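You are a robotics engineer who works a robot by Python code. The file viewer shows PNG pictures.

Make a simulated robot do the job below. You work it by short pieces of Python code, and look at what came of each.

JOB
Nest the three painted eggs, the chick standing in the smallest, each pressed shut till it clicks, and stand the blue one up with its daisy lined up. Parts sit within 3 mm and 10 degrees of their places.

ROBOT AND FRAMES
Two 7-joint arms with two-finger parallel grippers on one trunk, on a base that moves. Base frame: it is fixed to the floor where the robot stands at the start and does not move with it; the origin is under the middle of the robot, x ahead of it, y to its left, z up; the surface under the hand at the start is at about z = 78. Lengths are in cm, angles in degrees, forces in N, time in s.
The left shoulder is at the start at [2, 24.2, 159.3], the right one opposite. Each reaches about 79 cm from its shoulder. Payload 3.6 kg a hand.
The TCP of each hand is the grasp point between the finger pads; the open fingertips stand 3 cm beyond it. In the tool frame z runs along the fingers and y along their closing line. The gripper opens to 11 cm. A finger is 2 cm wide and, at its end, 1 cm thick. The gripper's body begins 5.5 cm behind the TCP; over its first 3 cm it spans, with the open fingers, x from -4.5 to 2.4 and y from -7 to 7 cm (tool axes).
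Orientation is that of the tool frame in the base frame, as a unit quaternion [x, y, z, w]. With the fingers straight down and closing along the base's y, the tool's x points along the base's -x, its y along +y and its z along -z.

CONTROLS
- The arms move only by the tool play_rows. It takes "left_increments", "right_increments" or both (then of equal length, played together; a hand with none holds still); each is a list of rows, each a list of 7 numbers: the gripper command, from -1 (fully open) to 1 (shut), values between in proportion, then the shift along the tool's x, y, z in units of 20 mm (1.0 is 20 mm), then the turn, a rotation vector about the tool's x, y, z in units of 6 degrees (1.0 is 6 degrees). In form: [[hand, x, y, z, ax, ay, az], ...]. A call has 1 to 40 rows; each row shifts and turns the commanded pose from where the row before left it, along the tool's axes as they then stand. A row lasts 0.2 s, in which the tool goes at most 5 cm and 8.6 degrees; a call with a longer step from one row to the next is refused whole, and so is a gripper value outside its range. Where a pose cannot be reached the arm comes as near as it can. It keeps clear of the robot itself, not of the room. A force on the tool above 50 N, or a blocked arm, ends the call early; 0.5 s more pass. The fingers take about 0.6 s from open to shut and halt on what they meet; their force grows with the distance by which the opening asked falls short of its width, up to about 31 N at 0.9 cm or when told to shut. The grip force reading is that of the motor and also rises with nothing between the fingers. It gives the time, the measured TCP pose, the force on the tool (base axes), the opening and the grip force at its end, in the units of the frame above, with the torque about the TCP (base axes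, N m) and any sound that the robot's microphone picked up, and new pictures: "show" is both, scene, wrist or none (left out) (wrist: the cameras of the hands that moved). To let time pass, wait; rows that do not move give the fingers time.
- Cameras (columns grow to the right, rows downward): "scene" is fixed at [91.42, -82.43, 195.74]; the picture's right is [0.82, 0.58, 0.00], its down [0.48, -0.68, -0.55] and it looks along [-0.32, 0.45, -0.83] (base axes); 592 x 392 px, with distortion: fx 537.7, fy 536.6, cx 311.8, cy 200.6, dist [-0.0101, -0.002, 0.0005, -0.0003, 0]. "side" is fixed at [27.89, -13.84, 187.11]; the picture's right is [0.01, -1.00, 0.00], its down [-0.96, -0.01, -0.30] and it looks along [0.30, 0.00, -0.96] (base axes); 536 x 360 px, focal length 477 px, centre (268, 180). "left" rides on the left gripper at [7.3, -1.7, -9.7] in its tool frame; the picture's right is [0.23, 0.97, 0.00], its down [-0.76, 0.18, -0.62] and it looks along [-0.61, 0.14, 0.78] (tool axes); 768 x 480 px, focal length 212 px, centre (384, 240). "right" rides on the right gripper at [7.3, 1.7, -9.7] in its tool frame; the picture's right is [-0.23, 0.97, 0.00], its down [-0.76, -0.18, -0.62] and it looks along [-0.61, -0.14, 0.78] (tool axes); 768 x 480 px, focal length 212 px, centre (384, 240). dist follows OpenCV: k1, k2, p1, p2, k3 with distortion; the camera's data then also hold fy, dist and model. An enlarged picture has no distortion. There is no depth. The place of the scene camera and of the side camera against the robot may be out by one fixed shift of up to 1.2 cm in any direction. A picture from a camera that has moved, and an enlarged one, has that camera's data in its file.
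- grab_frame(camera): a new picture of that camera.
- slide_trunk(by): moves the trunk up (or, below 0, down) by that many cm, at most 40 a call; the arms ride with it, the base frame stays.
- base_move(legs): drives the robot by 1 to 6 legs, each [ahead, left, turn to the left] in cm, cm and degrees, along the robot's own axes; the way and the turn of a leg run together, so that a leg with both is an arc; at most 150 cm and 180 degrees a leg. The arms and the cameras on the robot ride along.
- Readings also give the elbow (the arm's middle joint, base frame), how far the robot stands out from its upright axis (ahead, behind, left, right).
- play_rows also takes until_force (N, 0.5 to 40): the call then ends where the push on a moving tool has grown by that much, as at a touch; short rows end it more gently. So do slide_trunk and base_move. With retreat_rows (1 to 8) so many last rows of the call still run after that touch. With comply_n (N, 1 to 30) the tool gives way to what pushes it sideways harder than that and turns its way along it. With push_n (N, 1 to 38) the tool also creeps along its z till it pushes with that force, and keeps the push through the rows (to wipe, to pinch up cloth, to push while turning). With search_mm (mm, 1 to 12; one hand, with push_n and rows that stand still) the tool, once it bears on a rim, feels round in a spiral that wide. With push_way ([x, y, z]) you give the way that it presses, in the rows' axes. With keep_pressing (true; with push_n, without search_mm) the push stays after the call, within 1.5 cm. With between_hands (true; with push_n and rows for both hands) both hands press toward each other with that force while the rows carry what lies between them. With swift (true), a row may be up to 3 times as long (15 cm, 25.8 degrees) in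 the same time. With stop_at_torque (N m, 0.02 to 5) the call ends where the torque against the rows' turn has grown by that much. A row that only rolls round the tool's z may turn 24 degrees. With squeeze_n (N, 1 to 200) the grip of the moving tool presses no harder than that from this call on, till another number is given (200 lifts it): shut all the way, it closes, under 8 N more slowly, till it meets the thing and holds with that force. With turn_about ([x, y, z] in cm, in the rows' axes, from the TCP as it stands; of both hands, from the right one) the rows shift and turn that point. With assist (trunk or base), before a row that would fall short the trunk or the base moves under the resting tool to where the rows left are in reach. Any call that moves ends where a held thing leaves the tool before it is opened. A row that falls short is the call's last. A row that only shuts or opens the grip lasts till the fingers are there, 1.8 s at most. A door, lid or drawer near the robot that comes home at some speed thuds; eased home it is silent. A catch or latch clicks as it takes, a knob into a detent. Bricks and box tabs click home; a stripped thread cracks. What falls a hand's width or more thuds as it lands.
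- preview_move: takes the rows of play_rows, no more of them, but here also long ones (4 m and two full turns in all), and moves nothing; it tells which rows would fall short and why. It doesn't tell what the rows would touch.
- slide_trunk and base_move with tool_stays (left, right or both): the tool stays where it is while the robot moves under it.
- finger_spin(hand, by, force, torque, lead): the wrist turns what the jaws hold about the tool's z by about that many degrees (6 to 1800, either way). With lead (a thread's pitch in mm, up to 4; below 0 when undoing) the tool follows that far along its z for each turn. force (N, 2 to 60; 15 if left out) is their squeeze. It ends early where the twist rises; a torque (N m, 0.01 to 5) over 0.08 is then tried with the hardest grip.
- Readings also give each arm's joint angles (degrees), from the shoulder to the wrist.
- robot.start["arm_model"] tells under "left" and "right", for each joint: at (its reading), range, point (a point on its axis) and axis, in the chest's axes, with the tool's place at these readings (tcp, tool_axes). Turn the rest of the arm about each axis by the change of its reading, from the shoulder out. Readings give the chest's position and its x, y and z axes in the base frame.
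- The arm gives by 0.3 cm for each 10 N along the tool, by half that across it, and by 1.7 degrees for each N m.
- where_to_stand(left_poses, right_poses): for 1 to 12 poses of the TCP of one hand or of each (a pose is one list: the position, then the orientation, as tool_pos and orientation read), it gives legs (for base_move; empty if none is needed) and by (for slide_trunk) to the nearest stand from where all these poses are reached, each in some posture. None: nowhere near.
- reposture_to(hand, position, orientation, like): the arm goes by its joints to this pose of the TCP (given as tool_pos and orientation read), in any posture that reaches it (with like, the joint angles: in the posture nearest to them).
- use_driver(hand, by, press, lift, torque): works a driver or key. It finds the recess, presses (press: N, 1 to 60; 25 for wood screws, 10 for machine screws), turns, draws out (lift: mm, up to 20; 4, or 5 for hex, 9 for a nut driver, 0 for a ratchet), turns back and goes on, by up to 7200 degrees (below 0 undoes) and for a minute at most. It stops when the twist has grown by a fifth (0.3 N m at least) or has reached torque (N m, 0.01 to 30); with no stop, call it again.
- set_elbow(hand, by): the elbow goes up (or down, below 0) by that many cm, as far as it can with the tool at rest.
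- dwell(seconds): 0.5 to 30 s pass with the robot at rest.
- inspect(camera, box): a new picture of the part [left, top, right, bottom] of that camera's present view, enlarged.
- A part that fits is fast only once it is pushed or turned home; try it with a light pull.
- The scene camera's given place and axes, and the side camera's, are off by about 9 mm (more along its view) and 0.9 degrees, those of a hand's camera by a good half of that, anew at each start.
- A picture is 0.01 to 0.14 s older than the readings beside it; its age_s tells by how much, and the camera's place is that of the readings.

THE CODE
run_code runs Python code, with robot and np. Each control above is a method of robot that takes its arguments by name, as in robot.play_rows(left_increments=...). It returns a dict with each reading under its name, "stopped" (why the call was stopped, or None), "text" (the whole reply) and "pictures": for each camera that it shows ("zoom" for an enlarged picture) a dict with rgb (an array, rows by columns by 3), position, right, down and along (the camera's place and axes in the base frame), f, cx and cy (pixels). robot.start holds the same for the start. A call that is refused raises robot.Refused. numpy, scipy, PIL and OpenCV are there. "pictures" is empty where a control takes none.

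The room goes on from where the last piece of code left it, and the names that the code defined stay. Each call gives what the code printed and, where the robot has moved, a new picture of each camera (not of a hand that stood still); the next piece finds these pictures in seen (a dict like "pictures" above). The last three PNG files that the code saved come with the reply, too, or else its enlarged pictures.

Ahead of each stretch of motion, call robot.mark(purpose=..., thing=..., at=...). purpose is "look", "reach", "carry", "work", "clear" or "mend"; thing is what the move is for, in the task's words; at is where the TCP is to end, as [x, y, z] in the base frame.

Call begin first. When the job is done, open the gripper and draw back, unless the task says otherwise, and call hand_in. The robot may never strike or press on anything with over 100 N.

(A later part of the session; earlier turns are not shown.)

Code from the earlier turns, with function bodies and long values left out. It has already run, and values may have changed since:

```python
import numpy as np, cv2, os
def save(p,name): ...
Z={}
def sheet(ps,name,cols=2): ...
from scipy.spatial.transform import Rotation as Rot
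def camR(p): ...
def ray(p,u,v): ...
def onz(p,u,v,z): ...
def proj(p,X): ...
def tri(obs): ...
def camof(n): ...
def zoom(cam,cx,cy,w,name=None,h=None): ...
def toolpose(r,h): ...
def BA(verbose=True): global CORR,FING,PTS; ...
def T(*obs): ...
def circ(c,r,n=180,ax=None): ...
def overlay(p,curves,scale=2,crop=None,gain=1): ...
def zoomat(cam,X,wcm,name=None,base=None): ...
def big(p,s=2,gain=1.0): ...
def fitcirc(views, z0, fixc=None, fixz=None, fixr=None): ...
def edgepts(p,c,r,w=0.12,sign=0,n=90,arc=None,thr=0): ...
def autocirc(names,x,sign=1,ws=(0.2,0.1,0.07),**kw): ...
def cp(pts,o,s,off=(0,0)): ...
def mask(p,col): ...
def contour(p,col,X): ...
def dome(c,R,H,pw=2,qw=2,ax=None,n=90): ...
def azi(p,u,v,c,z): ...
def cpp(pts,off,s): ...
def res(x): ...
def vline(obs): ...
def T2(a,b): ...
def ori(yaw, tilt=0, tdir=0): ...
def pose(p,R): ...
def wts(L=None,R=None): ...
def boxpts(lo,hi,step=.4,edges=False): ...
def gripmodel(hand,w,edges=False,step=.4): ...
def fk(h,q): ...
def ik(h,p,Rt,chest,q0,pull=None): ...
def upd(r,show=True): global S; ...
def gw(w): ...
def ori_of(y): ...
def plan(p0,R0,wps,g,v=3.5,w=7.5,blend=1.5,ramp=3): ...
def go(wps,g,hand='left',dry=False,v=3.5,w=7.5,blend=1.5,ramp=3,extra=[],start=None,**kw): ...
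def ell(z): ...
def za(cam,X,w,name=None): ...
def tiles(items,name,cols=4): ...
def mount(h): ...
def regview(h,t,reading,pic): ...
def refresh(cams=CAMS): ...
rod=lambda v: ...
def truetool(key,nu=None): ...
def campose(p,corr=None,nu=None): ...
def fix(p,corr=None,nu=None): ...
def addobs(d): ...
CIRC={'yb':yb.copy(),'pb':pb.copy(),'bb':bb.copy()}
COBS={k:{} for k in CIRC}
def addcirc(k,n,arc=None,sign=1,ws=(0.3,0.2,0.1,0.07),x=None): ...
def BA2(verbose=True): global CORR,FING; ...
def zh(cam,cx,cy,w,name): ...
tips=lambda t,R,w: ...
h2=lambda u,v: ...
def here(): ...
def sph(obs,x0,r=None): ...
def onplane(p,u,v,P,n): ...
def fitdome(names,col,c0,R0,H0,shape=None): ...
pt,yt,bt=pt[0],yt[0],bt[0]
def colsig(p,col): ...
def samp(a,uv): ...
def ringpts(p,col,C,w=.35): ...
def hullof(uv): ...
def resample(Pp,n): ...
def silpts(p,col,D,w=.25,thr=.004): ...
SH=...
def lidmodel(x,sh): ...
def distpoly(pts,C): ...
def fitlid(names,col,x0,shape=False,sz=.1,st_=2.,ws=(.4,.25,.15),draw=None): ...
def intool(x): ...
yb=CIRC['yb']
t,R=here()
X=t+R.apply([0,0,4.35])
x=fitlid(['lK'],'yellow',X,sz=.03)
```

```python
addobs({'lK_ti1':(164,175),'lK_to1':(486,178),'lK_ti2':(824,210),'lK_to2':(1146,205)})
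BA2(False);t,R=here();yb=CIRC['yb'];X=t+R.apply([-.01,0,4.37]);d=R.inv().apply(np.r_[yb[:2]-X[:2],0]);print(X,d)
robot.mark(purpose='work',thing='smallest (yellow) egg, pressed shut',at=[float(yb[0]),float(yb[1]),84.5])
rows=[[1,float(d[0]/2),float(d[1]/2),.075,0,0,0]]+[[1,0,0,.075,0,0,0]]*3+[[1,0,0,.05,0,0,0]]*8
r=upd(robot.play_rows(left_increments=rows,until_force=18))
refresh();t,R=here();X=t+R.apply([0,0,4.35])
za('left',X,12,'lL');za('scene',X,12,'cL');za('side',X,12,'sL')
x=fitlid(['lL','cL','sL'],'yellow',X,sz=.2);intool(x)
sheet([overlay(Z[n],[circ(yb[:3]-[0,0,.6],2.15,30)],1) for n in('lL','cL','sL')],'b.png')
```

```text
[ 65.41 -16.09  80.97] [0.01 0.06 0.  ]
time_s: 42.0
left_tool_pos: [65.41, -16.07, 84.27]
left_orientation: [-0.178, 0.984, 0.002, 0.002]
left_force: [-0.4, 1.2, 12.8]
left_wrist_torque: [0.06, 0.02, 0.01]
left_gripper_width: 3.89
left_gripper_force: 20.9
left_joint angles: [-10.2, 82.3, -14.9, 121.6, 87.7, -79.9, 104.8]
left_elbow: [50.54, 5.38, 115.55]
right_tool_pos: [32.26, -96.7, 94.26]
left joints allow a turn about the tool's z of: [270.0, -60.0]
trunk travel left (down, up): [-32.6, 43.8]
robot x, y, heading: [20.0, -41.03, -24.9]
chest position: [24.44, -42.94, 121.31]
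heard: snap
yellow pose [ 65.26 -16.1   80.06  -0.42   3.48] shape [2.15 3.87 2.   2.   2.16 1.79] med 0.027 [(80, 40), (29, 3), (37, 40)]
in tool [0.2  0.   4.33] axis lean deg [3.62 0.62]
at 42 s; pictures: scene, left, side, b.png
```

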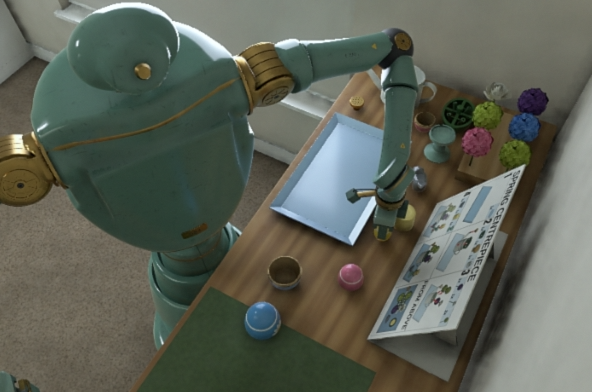

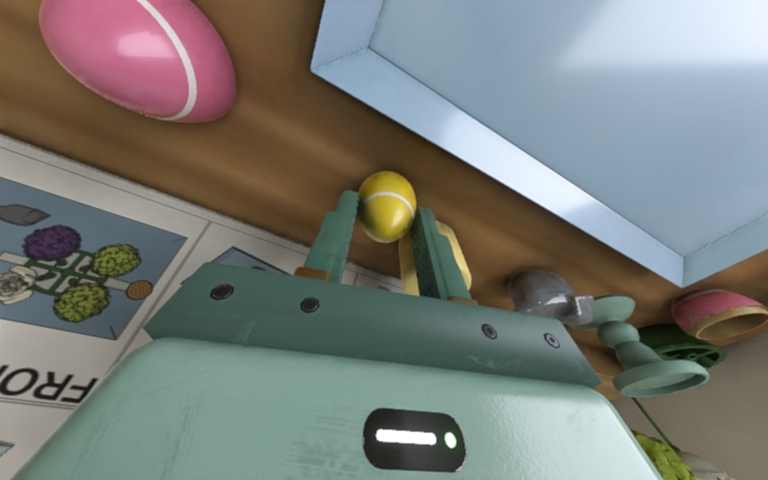

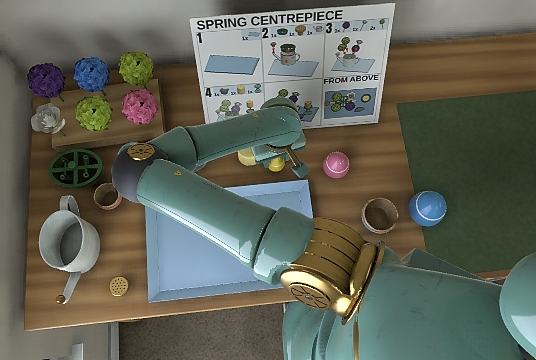

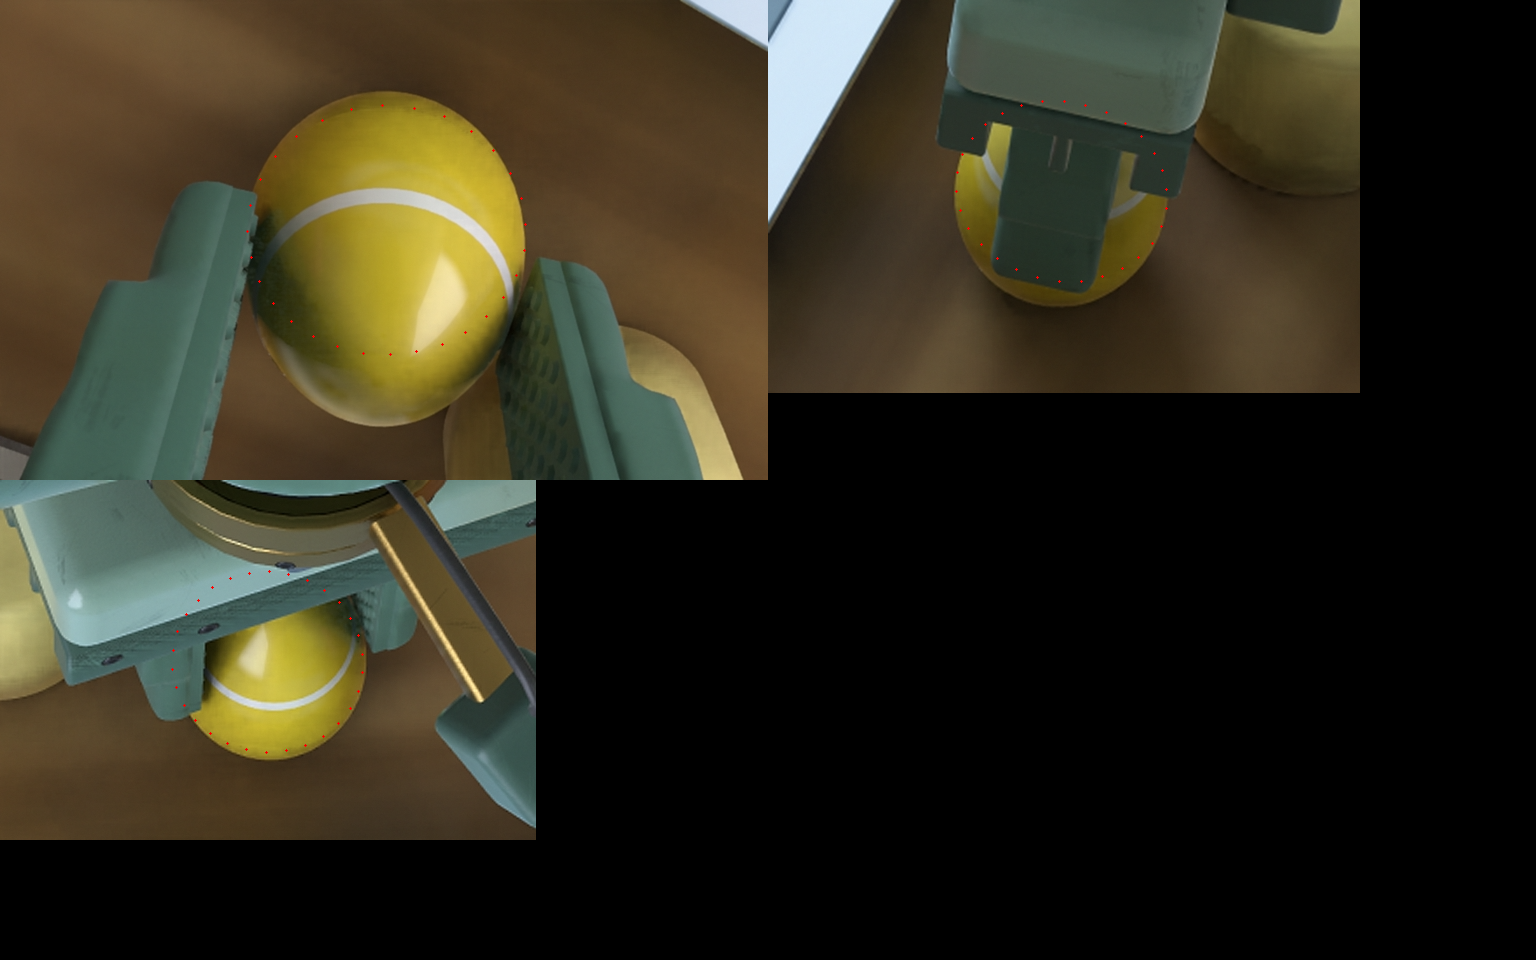

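```python
pb=CIRC['pb']
robot.mark(purpose='carry',thing='smallest (yellow) egg',at=[float(pb[0]),float(pb[1]),85.0])
r=upd(robot.play_rows(left_increments=[[1,0,0,-a,0,0,0] for a in (.1,.15,.25,.35,.35,.2)]))
FULL=False
def lidmodel(x,sh):
    ax=Rot.from_rotvec(np.radians([x[3],x[4],0]));D=dome(x[:3],*sh[:4],ax=ax)
    if FULL:
        Bm=np.concatenate([circ([0,0,-h*sh[0]],sh[0]*np.sqrt(1-(h/1.28)**2),90) for h in np.linspace(0,.98,20)]);D=np.r_[D,x[:3]+ax.apply(Bm)]
    return D,circ(x[:3]+ax.apply([0,0,sh[4]]),sh[5],120,ax)
FULL=True
refresh();t,R=here();X=t+R.apply([0,0,4.35])
za('left',X,12,'lM');za('scene',X,14,'cM');za('side',X,14,'sM')
x=fitlid(['lM','cM','sM'],'yellow',X,sz=.2,draw='a.png');intool(x)
```

```text
time_s: 43.5
left_tool_pos: [65.43, -16.19, 86.8]
left_orientation: [-0.178, 0.984, 0.002, 0.001]
left_force: [1.0, -0.3, 0.3]
left_wrist_torque: [-0.03, 0.0, 0.05]
left_gripper_width: 3.89
left_gripper_force: 21.1
left_joint angles: [-11.9, 90.0, -13.7, 124.3, 91.0, -75.1, 105.7]
left_elbow: [51.77, 5.36, 119.59]
right_tool_pos: [32.38, -96.67, 94.18]
left joints allow a turn about the tool's z of: [270.0, -60.0]
trunk travel left (down, up): [-32.6, 43.8]
robot x, y, heading: [20.0, -41.03, -24.9]
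chest position: [24.45, -42.86, 121.32]
yellow pose [ 65.44 -16.12  82.44   0.7    0.45] shape [2.15 3.87 2.   2.   2.16 1.79] med 0.011 [(80, 39), (46, 4), (35, 40)]
in tool [ 0.03 -0.    4.32] axis lean deg [0.35 0.59]
at 44 s; pictures: scene, left, side, a.png
```

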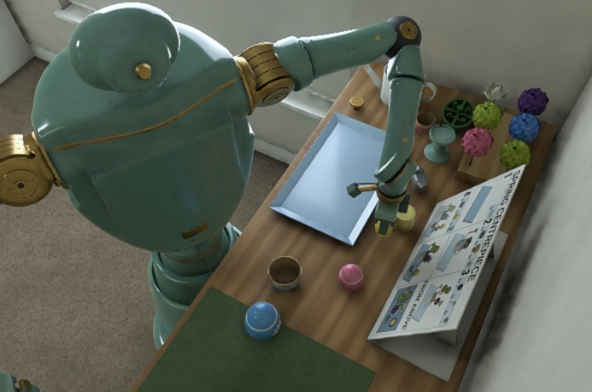

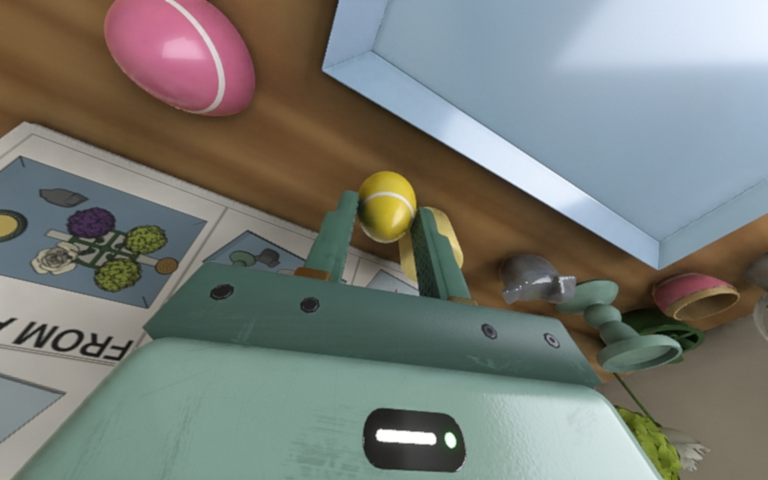

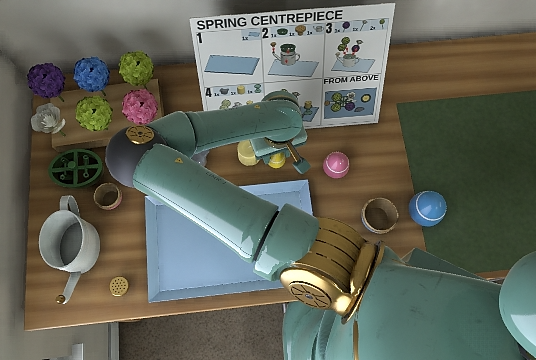

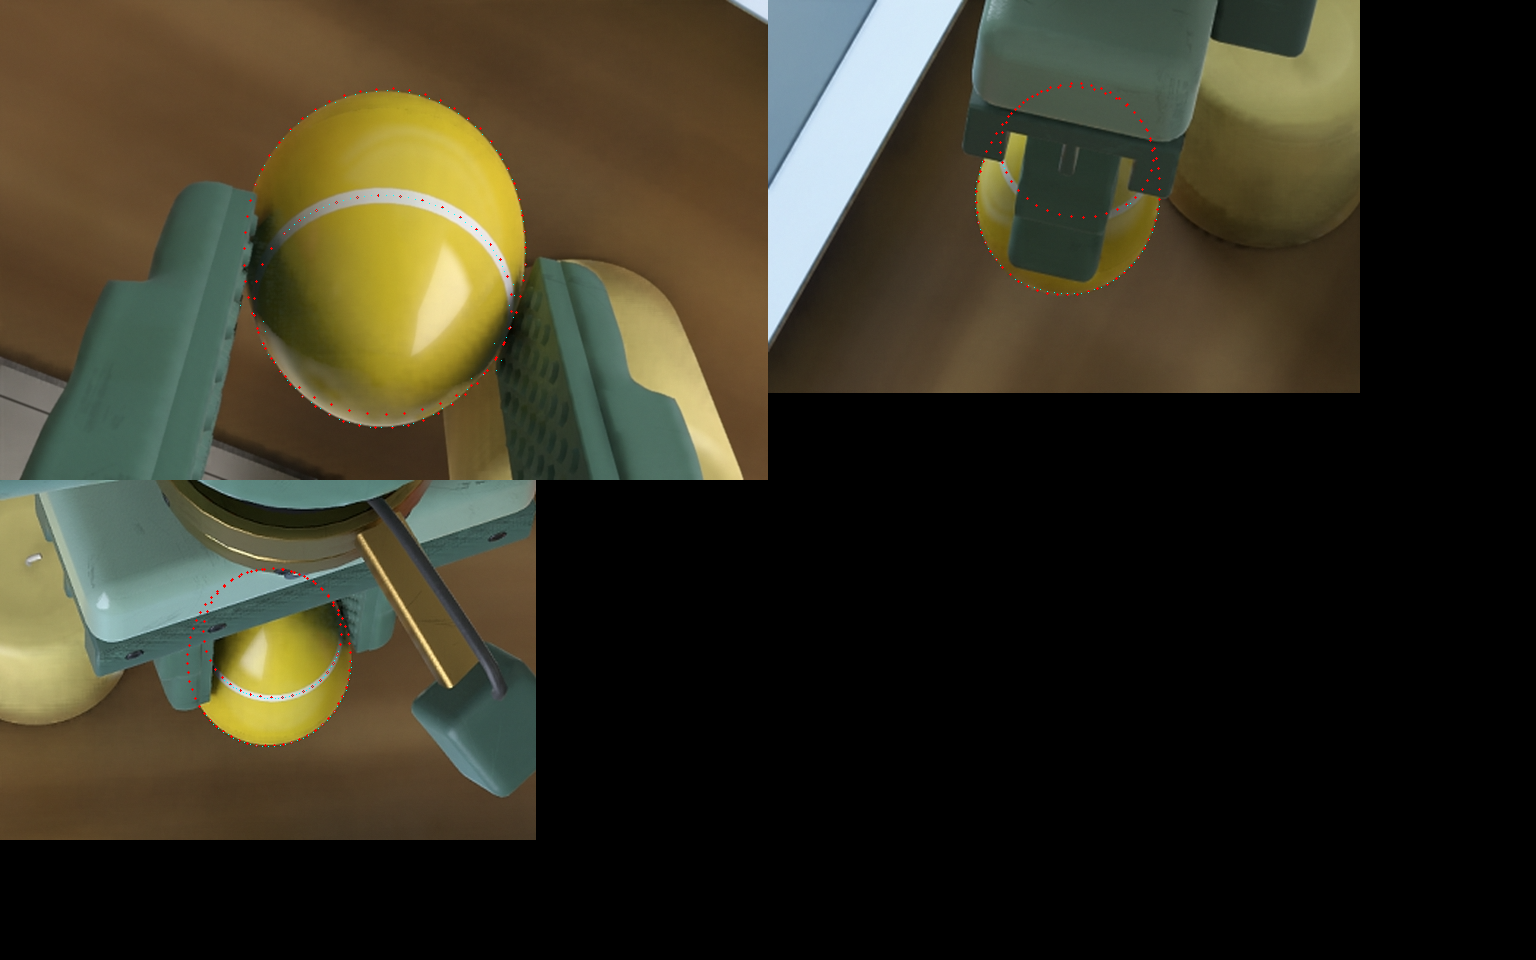

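```python
t,R=here()
r=go([([t[0]-.5,t[1],90],21),([60,-8,91.5],25),([55.6,12,91.5],36),([*pb[:2],91.5],40),([*pb[:2],89],40)],1,v=2.6,w=6,ramp=4,blend=2,start=(t,R))
refresh();t,R=here();X=t+R.apply([0,0,4.35])
za('left',X+[0,0,-1],16,'lN');za('scene',X+[0,0,-2],16,'cN');za('side',X+[0,0,-2],16,'sN')
x=fitlid(['lN'],'yellow',X,sz=.05);intool(x)
sheet([overlay(Z[n],[circ(pb[:3],pb[3],60)],1) for n in('lN','cN','sN')],'b.png')
IT=tiles([('left',k,'lN_'+k) for k in ['ti1','to1','spout']],'a.png',4)
```

```text
22 rows; every row is in reach
time_s: 48.4
left_tool_pos: [56.24, 22.38, 88.74]
left_orientation: [-0.341, 0.94, -0.002, -0.001]
left_force: [0.2, 0.2, 0.6]
left_wrist_torque: [0.01, -0.01, 0.01]
left_gripper_width: 3.89
left_gripper_force: 20.3
left_joint angles: [55.6, 116.3, -110.1, 78.2, 145.6, -49.5, 16.6]
left_elbow: [40.54, 8.45, 128.07]
right_tool_pos: [32.37, -96.65, 94.19]
left joints allow a turn about the tool's z of: [210.0, -170.0]
trunk travel left (down, up): [-32.6, 43.8]
robot x, y, heading: [20.0, -41.03, -24.9]
chest position: [24.49, -43.01, 121.15]
yellow pose [56.2  22.34 84.44 -0.31  0.77] shape [2.15 3.87 2.   2.   2.16 1.79] med 0.007 [(78, 40)]
in tool [ 0.03 -0.01  4.37] axis lean deg [0.66 0.41]
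at 48 s; pictures: scene, left, side, b.png, a.png
```

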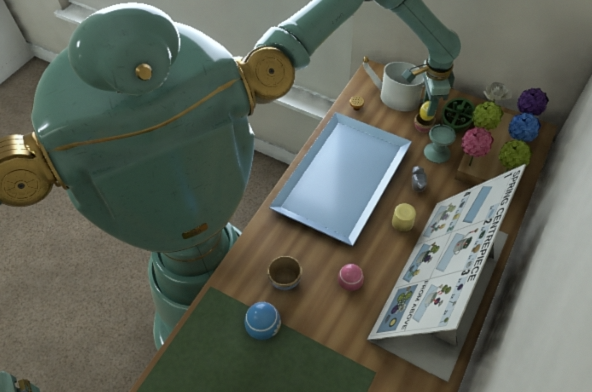

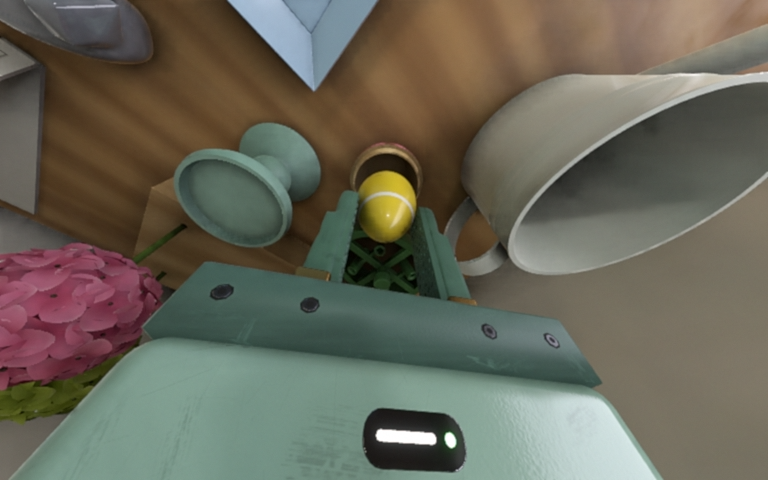

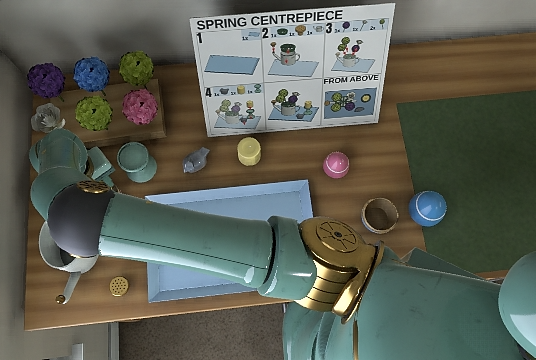

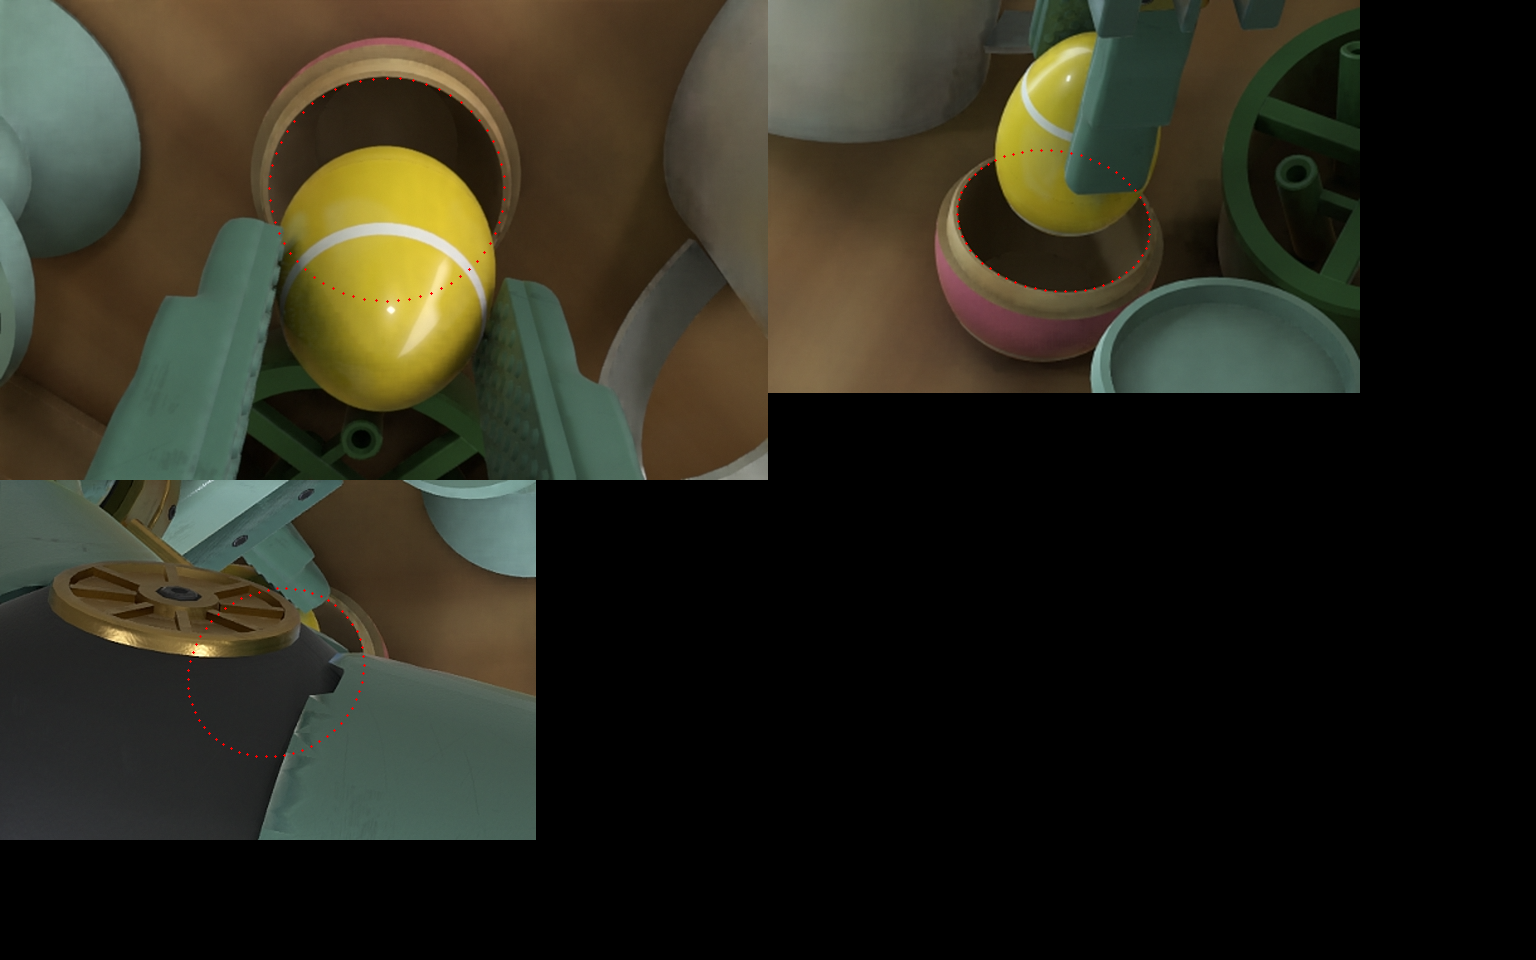

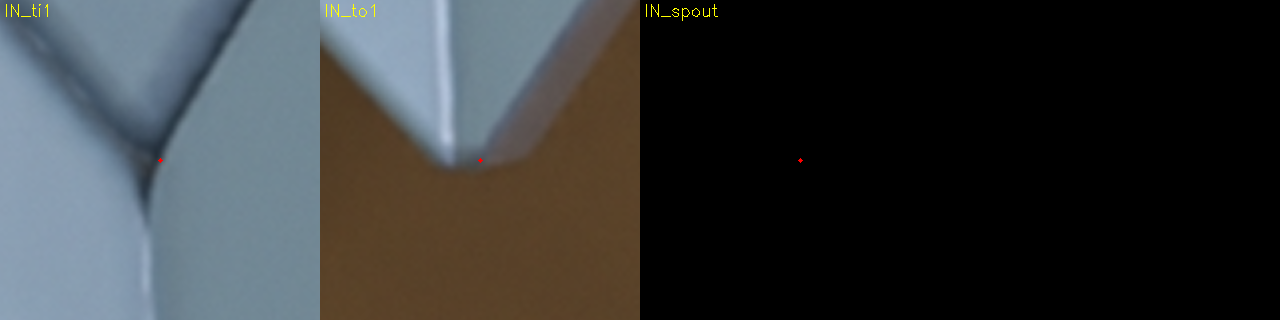

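```python
addobs({'lN_ti1':(147,163),'lN_to1':(460,168)});addcirc('pb','lN',arc=(125,315),ws=(.15,.1,.07))
BA2(False);t,R=here();pb=CIRC['pb'];print(t,pb)
x=fitlid(['lN','cN'],'yellow',t+R.apply([0,0,4.35]),sz=.1);intool(x)
Rg=ori(40);tg=np.r_[pb[:2],85.25]-Rg.apply([.04,0,0])
r=go([(tg+[0,0,2],40),(tg,40)],1,v=1,ramp=3,blend=.5,start=(t,R))
refresh();t,R=here();X=t+R.apply([0,0,4.35])
za('left',X+[0,0,1],15,'lO');za('scene',X+[0,0,1],14,'cO');za('side',X+[0,0,1],14,'sO')
print(t,autocirc([('lO',(150,290))],pb,ws=(.15,.1),fixz=pb[2],fixr=pb[3]))
D,C=lidmodel(np.r_[pb[:2],X[2],0,0],SH['yellow'])
sheet([overlay(Z[n],[circ(pb[:3],pb[3],60),C[::2]],1) for n in('lO','cO','sO')],'b.png')
```

```text
pb lN [56.11 22.23 81.69  2.63] 90 0.004
[56.19 22.41 88.83] [56.1  22.27 81.69  2.63]
yellow pose [56.17 22.36 84.52  0.01  0.65] shape [2.15 3.87 2.   2.   2.16 1.79] med 0.015 [(78, 40), (57, 21)]
in tool [ 0.03 -0.01  4.32] axis lean deg [0.34 0.57]
7 rows; every row is in reach
time_s: 50.3
left_tool_pos: [56.11, 22.24, 85.17]
left_orientation: [-0.341, 0.94, -0.002, -0.001]
left_force: [0.2, 0.2, -0.6]
left_wrist_torque: [0.02, -0.02, 0.01]
left_gripper_width: 3.89
left_gripper_force: 20.5
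left_joint angles: [59.6, 111.5, -117.6, 74.8, 147.4, -45.1, 13.2]
left_elbow: [41.95, 8.91, 125.66]
right_tool_pos: [32.37, -96.65, 94.19]
left joints allow a turn about the tool's z of: [210.0, -170.0]
trunk travel left (down, up): [-32.6, 43.8]
robot x, y, heading: [20.0, -41.03, -24.9]
chest position: [24.49, -43.01, 121.15]
[56.19 22.34 85.19] (array([56.17, 22.25, 81.69,  2.63]), 0.004053915737369917)
at 50 s; pictures: scene, left, side, b.png
```

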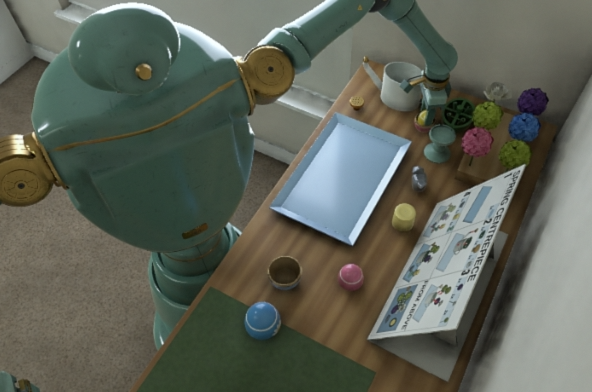

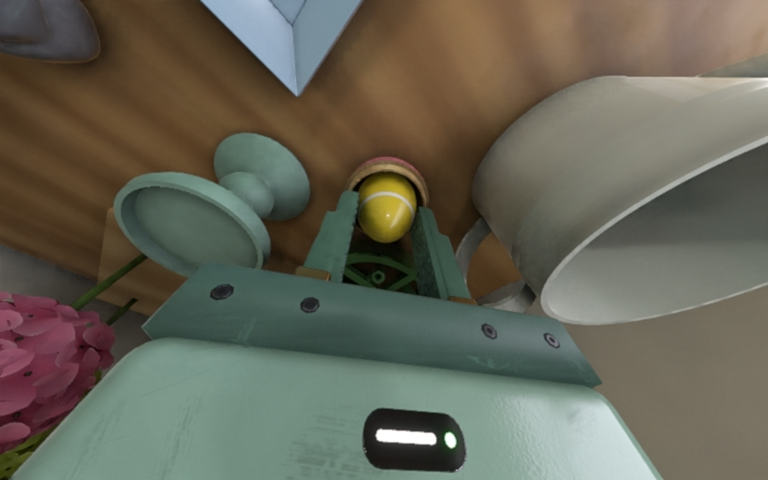

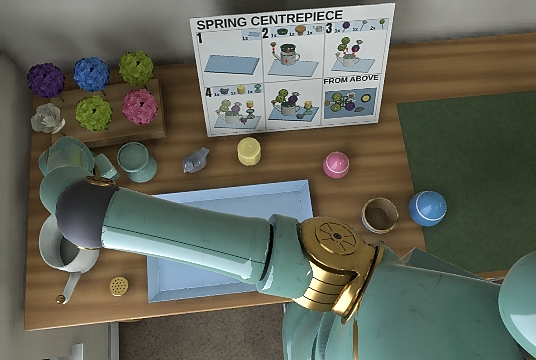

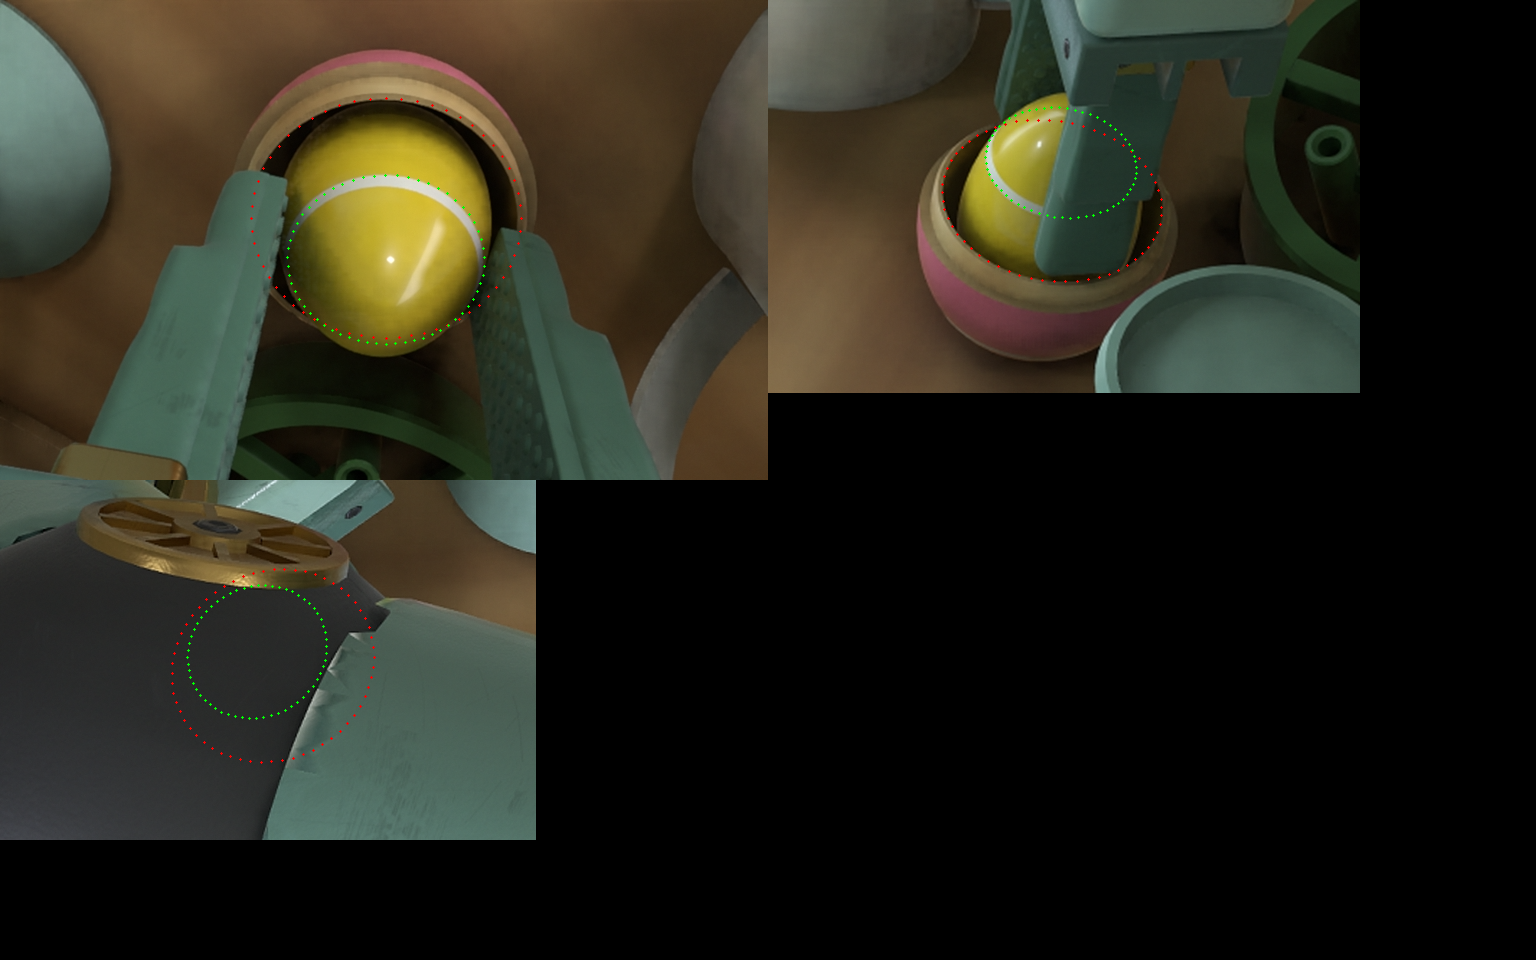

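```python
rows=[[1,.02,-.01,.04,0,0,0]]+[[1,0,0,.035,0,0,0]]*5
r=upd(robot.play_rows(left_increments=rows,until_force=2.5))
refresh();t,R=here();X=t+R.apply([0,0,4.35]);print(t)
za('left',X+[0,0,1],15,'lP');za('scene',X+[0,0,1],14,'cP')
sheet([overlay(Z[n],[circ(pb[:3],pb[3],60)],1) for n in('lP','cP')],'b.png')
```

```text
time_s: 52.2
left_tool_pos: [56.14, 22.19, 84.93]
left_orientation: [-0.341, 0.94, -0.001, -0.001]
left_force: [-0.1, 0.6, 1.2]
left_wrist_torque: [0.05, -0.04, 0.02]
left_gripper_width: 3.89
left_gripper_force: 20.4
left_joint angles: [59.9, 111.0, -118.3, 74.5, 147.5, -44.6, 12.9]
left_elbow: [41.96, 8.51, 125.24]
right_tool_pos: [32.37, -96.66, 94.18]
left joints allow a turn about the tool's z of: [210.0, -170.0]
trunk travel left (down, up): [-32.6, 43.7]
robot x, y, heading: [20.0, -41.03, -24.9]
chest position: [24.48, -43.03, 121.15]
stopped in row 6 (left hand): the force on the tool changed by as much as was asked; the commanded pose now lies on the row's line, as far along as the tool got
[56.15 22.31 84.92]
at 52 s; pictures: scene, left, side, b.png
```

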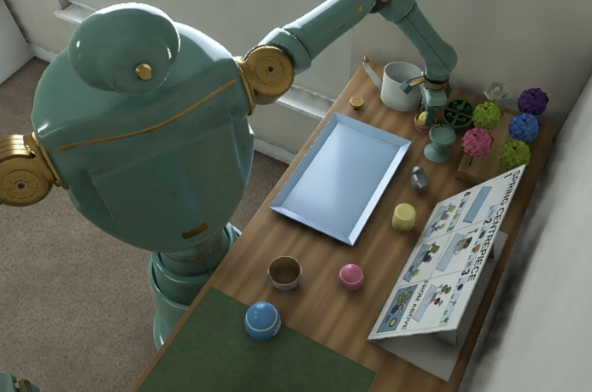

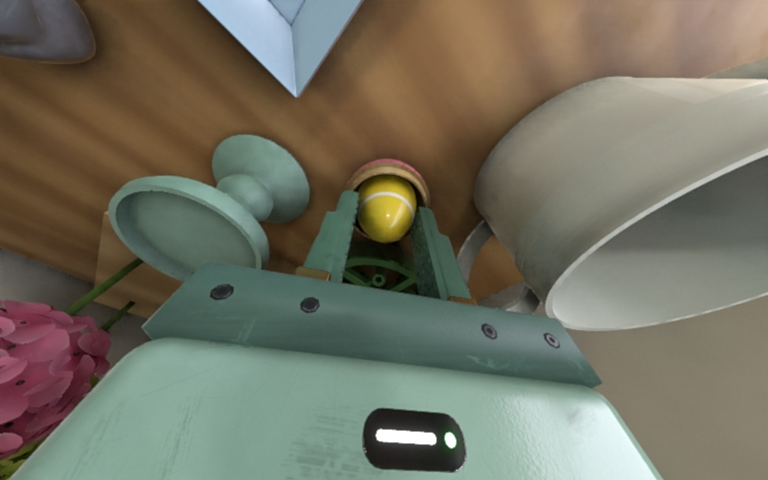

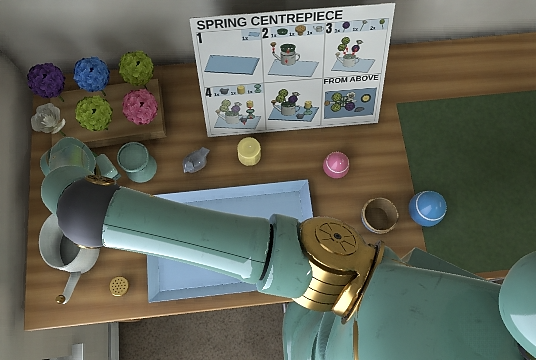

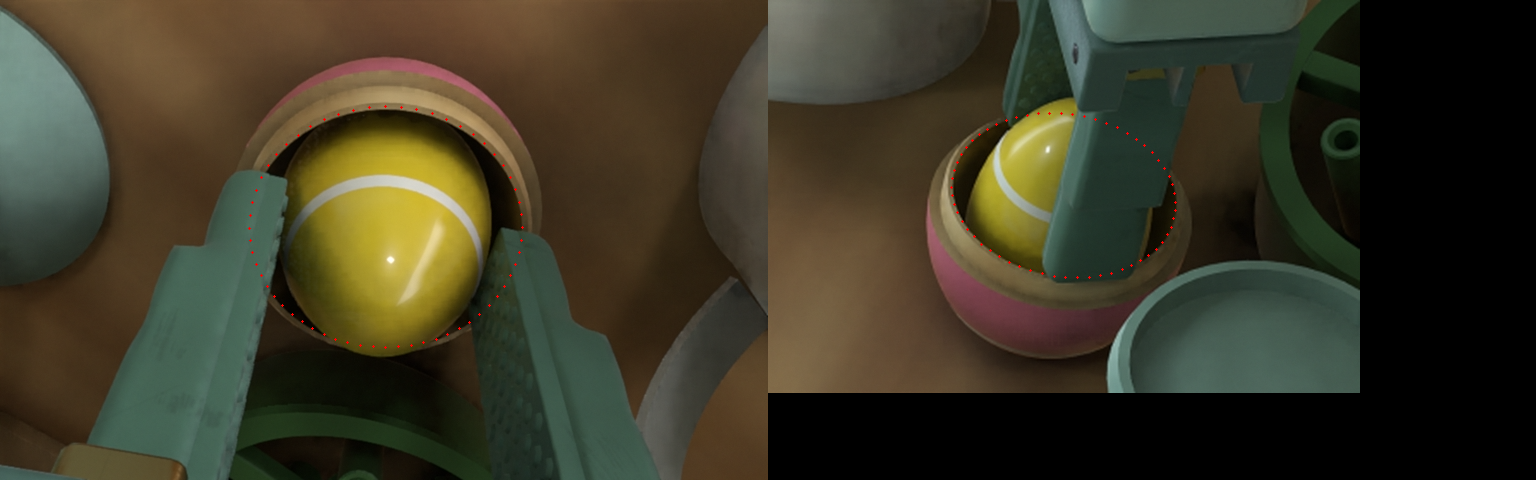

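```python
t,R=here()
robot.mark(purpose='clear',thing='smallest (yellow) egg',at=[float(t[0]),float(t[1]),91.0])
rows,_,_=plan(t,R,[([t[0],t[1],91],R)],(gw(4.9),gw(7.6),0.6),v=2.5,ramp=3)
r=upd(robot.play_rows(left_increments=[[gw(4.9),0,0,0,0,0,0]]+rows),False);print(r['stopped'],r.get('heard'))
refresh();za('left',pb[:3],14,'lQ');za('scene',pb[:3],14,'cQ')
xq=autocirc([('lQ',(120,320))],pb,ws=(.2,.1),fixz=pb[2],fixr=pb[3]);print(xq)
def ringfit(names,col,c,fixz=True):
    c=np.array(c,float);rr=SH[col][5]
    for i in range(2):
        V=[(Z[n],ringpts(Z[n],col,circ(c[:3],rr,120))) for n in names];c,e=fitcirc(V,c[2],fixz=c[2] if fixz else None,fixr=rr)
    return c,e,[len(v[1]) for v in V]
rq=ringfit(['lQ','cQ'],'yellow',[*pb[:2],80.6+2.16],False);print(rq)
if np.linalg.norm(rq[0][:2]-xq[0][:2])<.2:
    robot.mark(purpose='reach',thing='top half of the middle (pink) egg',at=[float(pt[0]),float(pt[1]),82.35])
    t,R=here()
    r=go([([55.5,13,92],36),([*pt[:2],91],5),([*pt[:2],87.5],5)],gw(7.6),v=4,w=7.5,ramp=3,blend=2,start=(t,R))
    refresh();FULL=False
    za('left',pt[:3]+[0,0,2.5],16,'lR');za('scene',pb[:3],14,'cR');za('side',pb[:3],14,'sR')
    SH['pink']=np.array([3.08,5.4,2,2,3.05,2.53])
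sheet([Z[n] for n in('lQ','cR','sR','lR') if n in Z],'a.png')
```

```text
None None
(array([56.13, 22.3 , 81.69,  2.63]), 0.0025809552336805578)
(array([56.12, 22.25, 82.7 ,  1.79]), 0.008826230903833858, [47, 52])
18 rows; every row is in reach
time_s: 58.0
left_tool_pos: [65.44, -30.84, 87.51]
left_orientation: [-0.043, 0.999, 0.0, 0.001]
left_force: [-0.2, -0.9, -0.3]
left_wrist_torque: [-0.01, 0.02, 0.0]
left_gripper_width: 7.62
left_gripper_force: 0.1
left_joint angles: [29.4, 55.1, -38.9, 123.8, 98.4, -121.5, 121.4]
left_elbow: [55.15, -3.76, 104.04]
right_tool_pos: [32.38, -96.67, 94.18]
left joints allow a turn about the tool's z of: [300.0, -50.0]
trunk travel left (down, up): [-32.6, 43.7]
robot x, y, heading: [20.0, -41.03, -24.9]
chest position: [24.5, -43.03, 121.16]
at 58 s; pictures: scene, left, side, a.png
```

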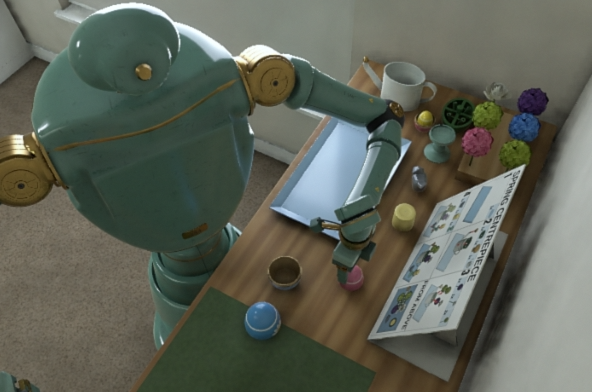

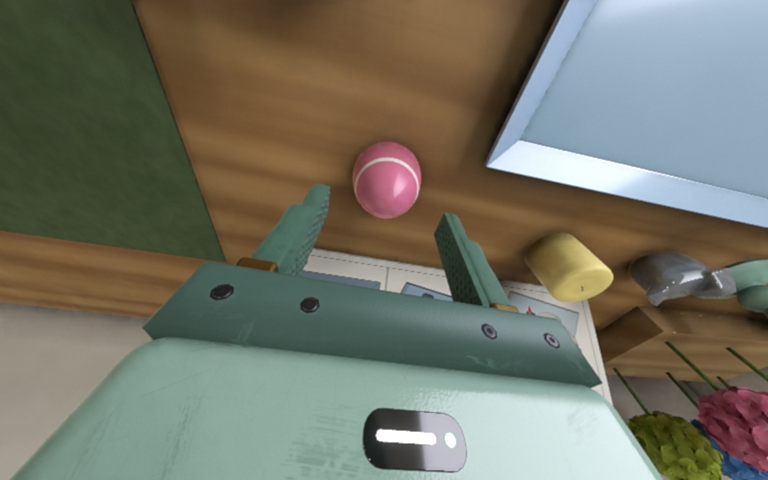

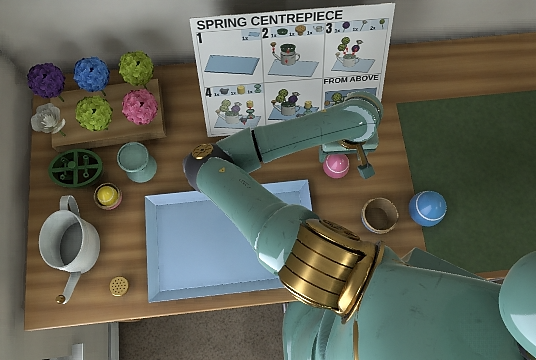

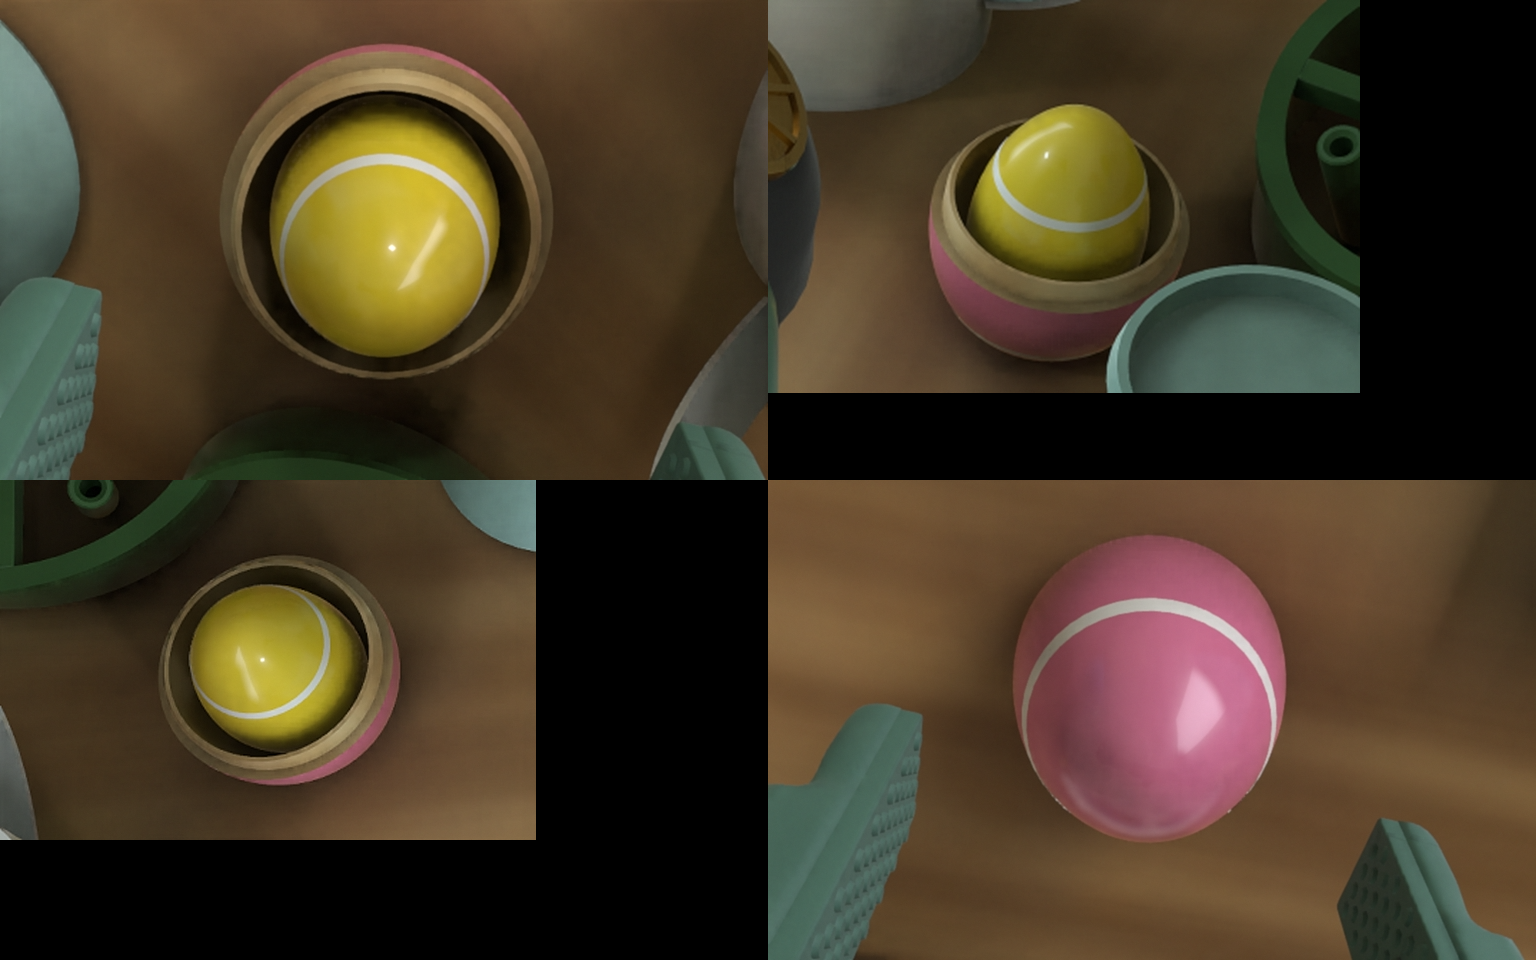

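```python
print('yellow in pink',ringfit(['cR','sR'],'yellow',rq[0],False),autocirc([('sR',(60,260)),('cR',(200,380))],pb,ws=(.15,.1),fixz=pb[2],fixr=pb[3]))
x=fitlid(['s_pt','c_pt','r_pt','lA_pt','rA_pt','lR'],'pink',np.r_[pt[:2],78.02],True,sz=.02,st_=.1)
x1=fitlid(['lR'],'pink',x[:3],sz=.01,st_=.05)
t,R=here();print(t,R.inv().apply(x1[:3]-t))
assert np.linalg.norm(x1[:2]-x[:2])<.2 and np.linalg.norm(x[:2]-pt[:2])<.15
pt=x
r=go([(np.r_[x1[:2],85],5),(np.r_[x1[:2],82.35],5)],gw(7.6),v=1.6,ramp=3,blend=.5,start=(t,R),extra=[[1,0,0,0,0,0,0]],squeeze_n=24)
refresh();t,R=here()
za('left',pt[:3]+[0,0,2.5],16,'lS');za('scene',pt[:3]+[0,0,2],16,'cS');za('side',pt[:3]+[0,0,2],16,'sS')
x=fitlid(['lS','cS','sS'],'pink',pt[:3],draw='a.png');PL,_=intool(x)
```

```text
yellow in pink (array([56.11, 22.23, 82.71,  1.79]), 0.005012872544758463, [52, 55]) (array([56.11, 22.27, 81.69,  2.63]), 0.0076763930825485644)
pink pose [ 65.48 -30.68  77.99  -0.01   0.04] shape [3.11 5.51 1.98 1.65 2.83 2.56] med 0.009 [(90, 55), (90, 55), (90, 51), (90, 43), (90, 2), (90, 44)]
pink pose [ 65.5  -30.73  77.99   0.     0.  ] shape [3.11 5.51 1.98 1.65 2.83 2.56] med 0.004 [(90, 43)]
[ 65.4  -30.8   87.48] [-0.1   0.07  9.49]
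8 rows; every row is in reach
time_s: 60.8
left_tool_pos: [65.62, -30.62, 82.25]
left_orientation: [-0.045, 0.999, 0.002, -0.002]
left_force: [0.3, 0.2, 0.6]
left_wrist_torque: [-0.02, 0.0, 0.02]
left_gripper_width: 5.79
left_gripper_force: 21.1
left_joint angles: [22.7, 50.6, -37.4, 117.4, 87.5, -115.5, 113.0]
left_elbow: [53.25, -4.22, 101.12]
right_tool_pos: [32.38, -96.67, 94.17]
left joints allow a turn about the tool's z of: [280.0, -60.0]
trunk travel left (down, up): [-32.6, 43.7]
robot x, y, heading: [20.0, -41.03, -24.9]
chest position: [24.51, -42.87, 121.29]
pink pose [ 65.44 -30.65  78.08  -0.66   0.82] shape [3.11 5.51 1.98 1.65 2.83 2.56] med 0.022 [(81, 39), (38, 23), (49, 42)]
in tool [ 0.15 -0.06  4.26] axis lean deg [ 0.63 -0.8 ]
at 61 s; pictures: scene, left, side, a.png
```

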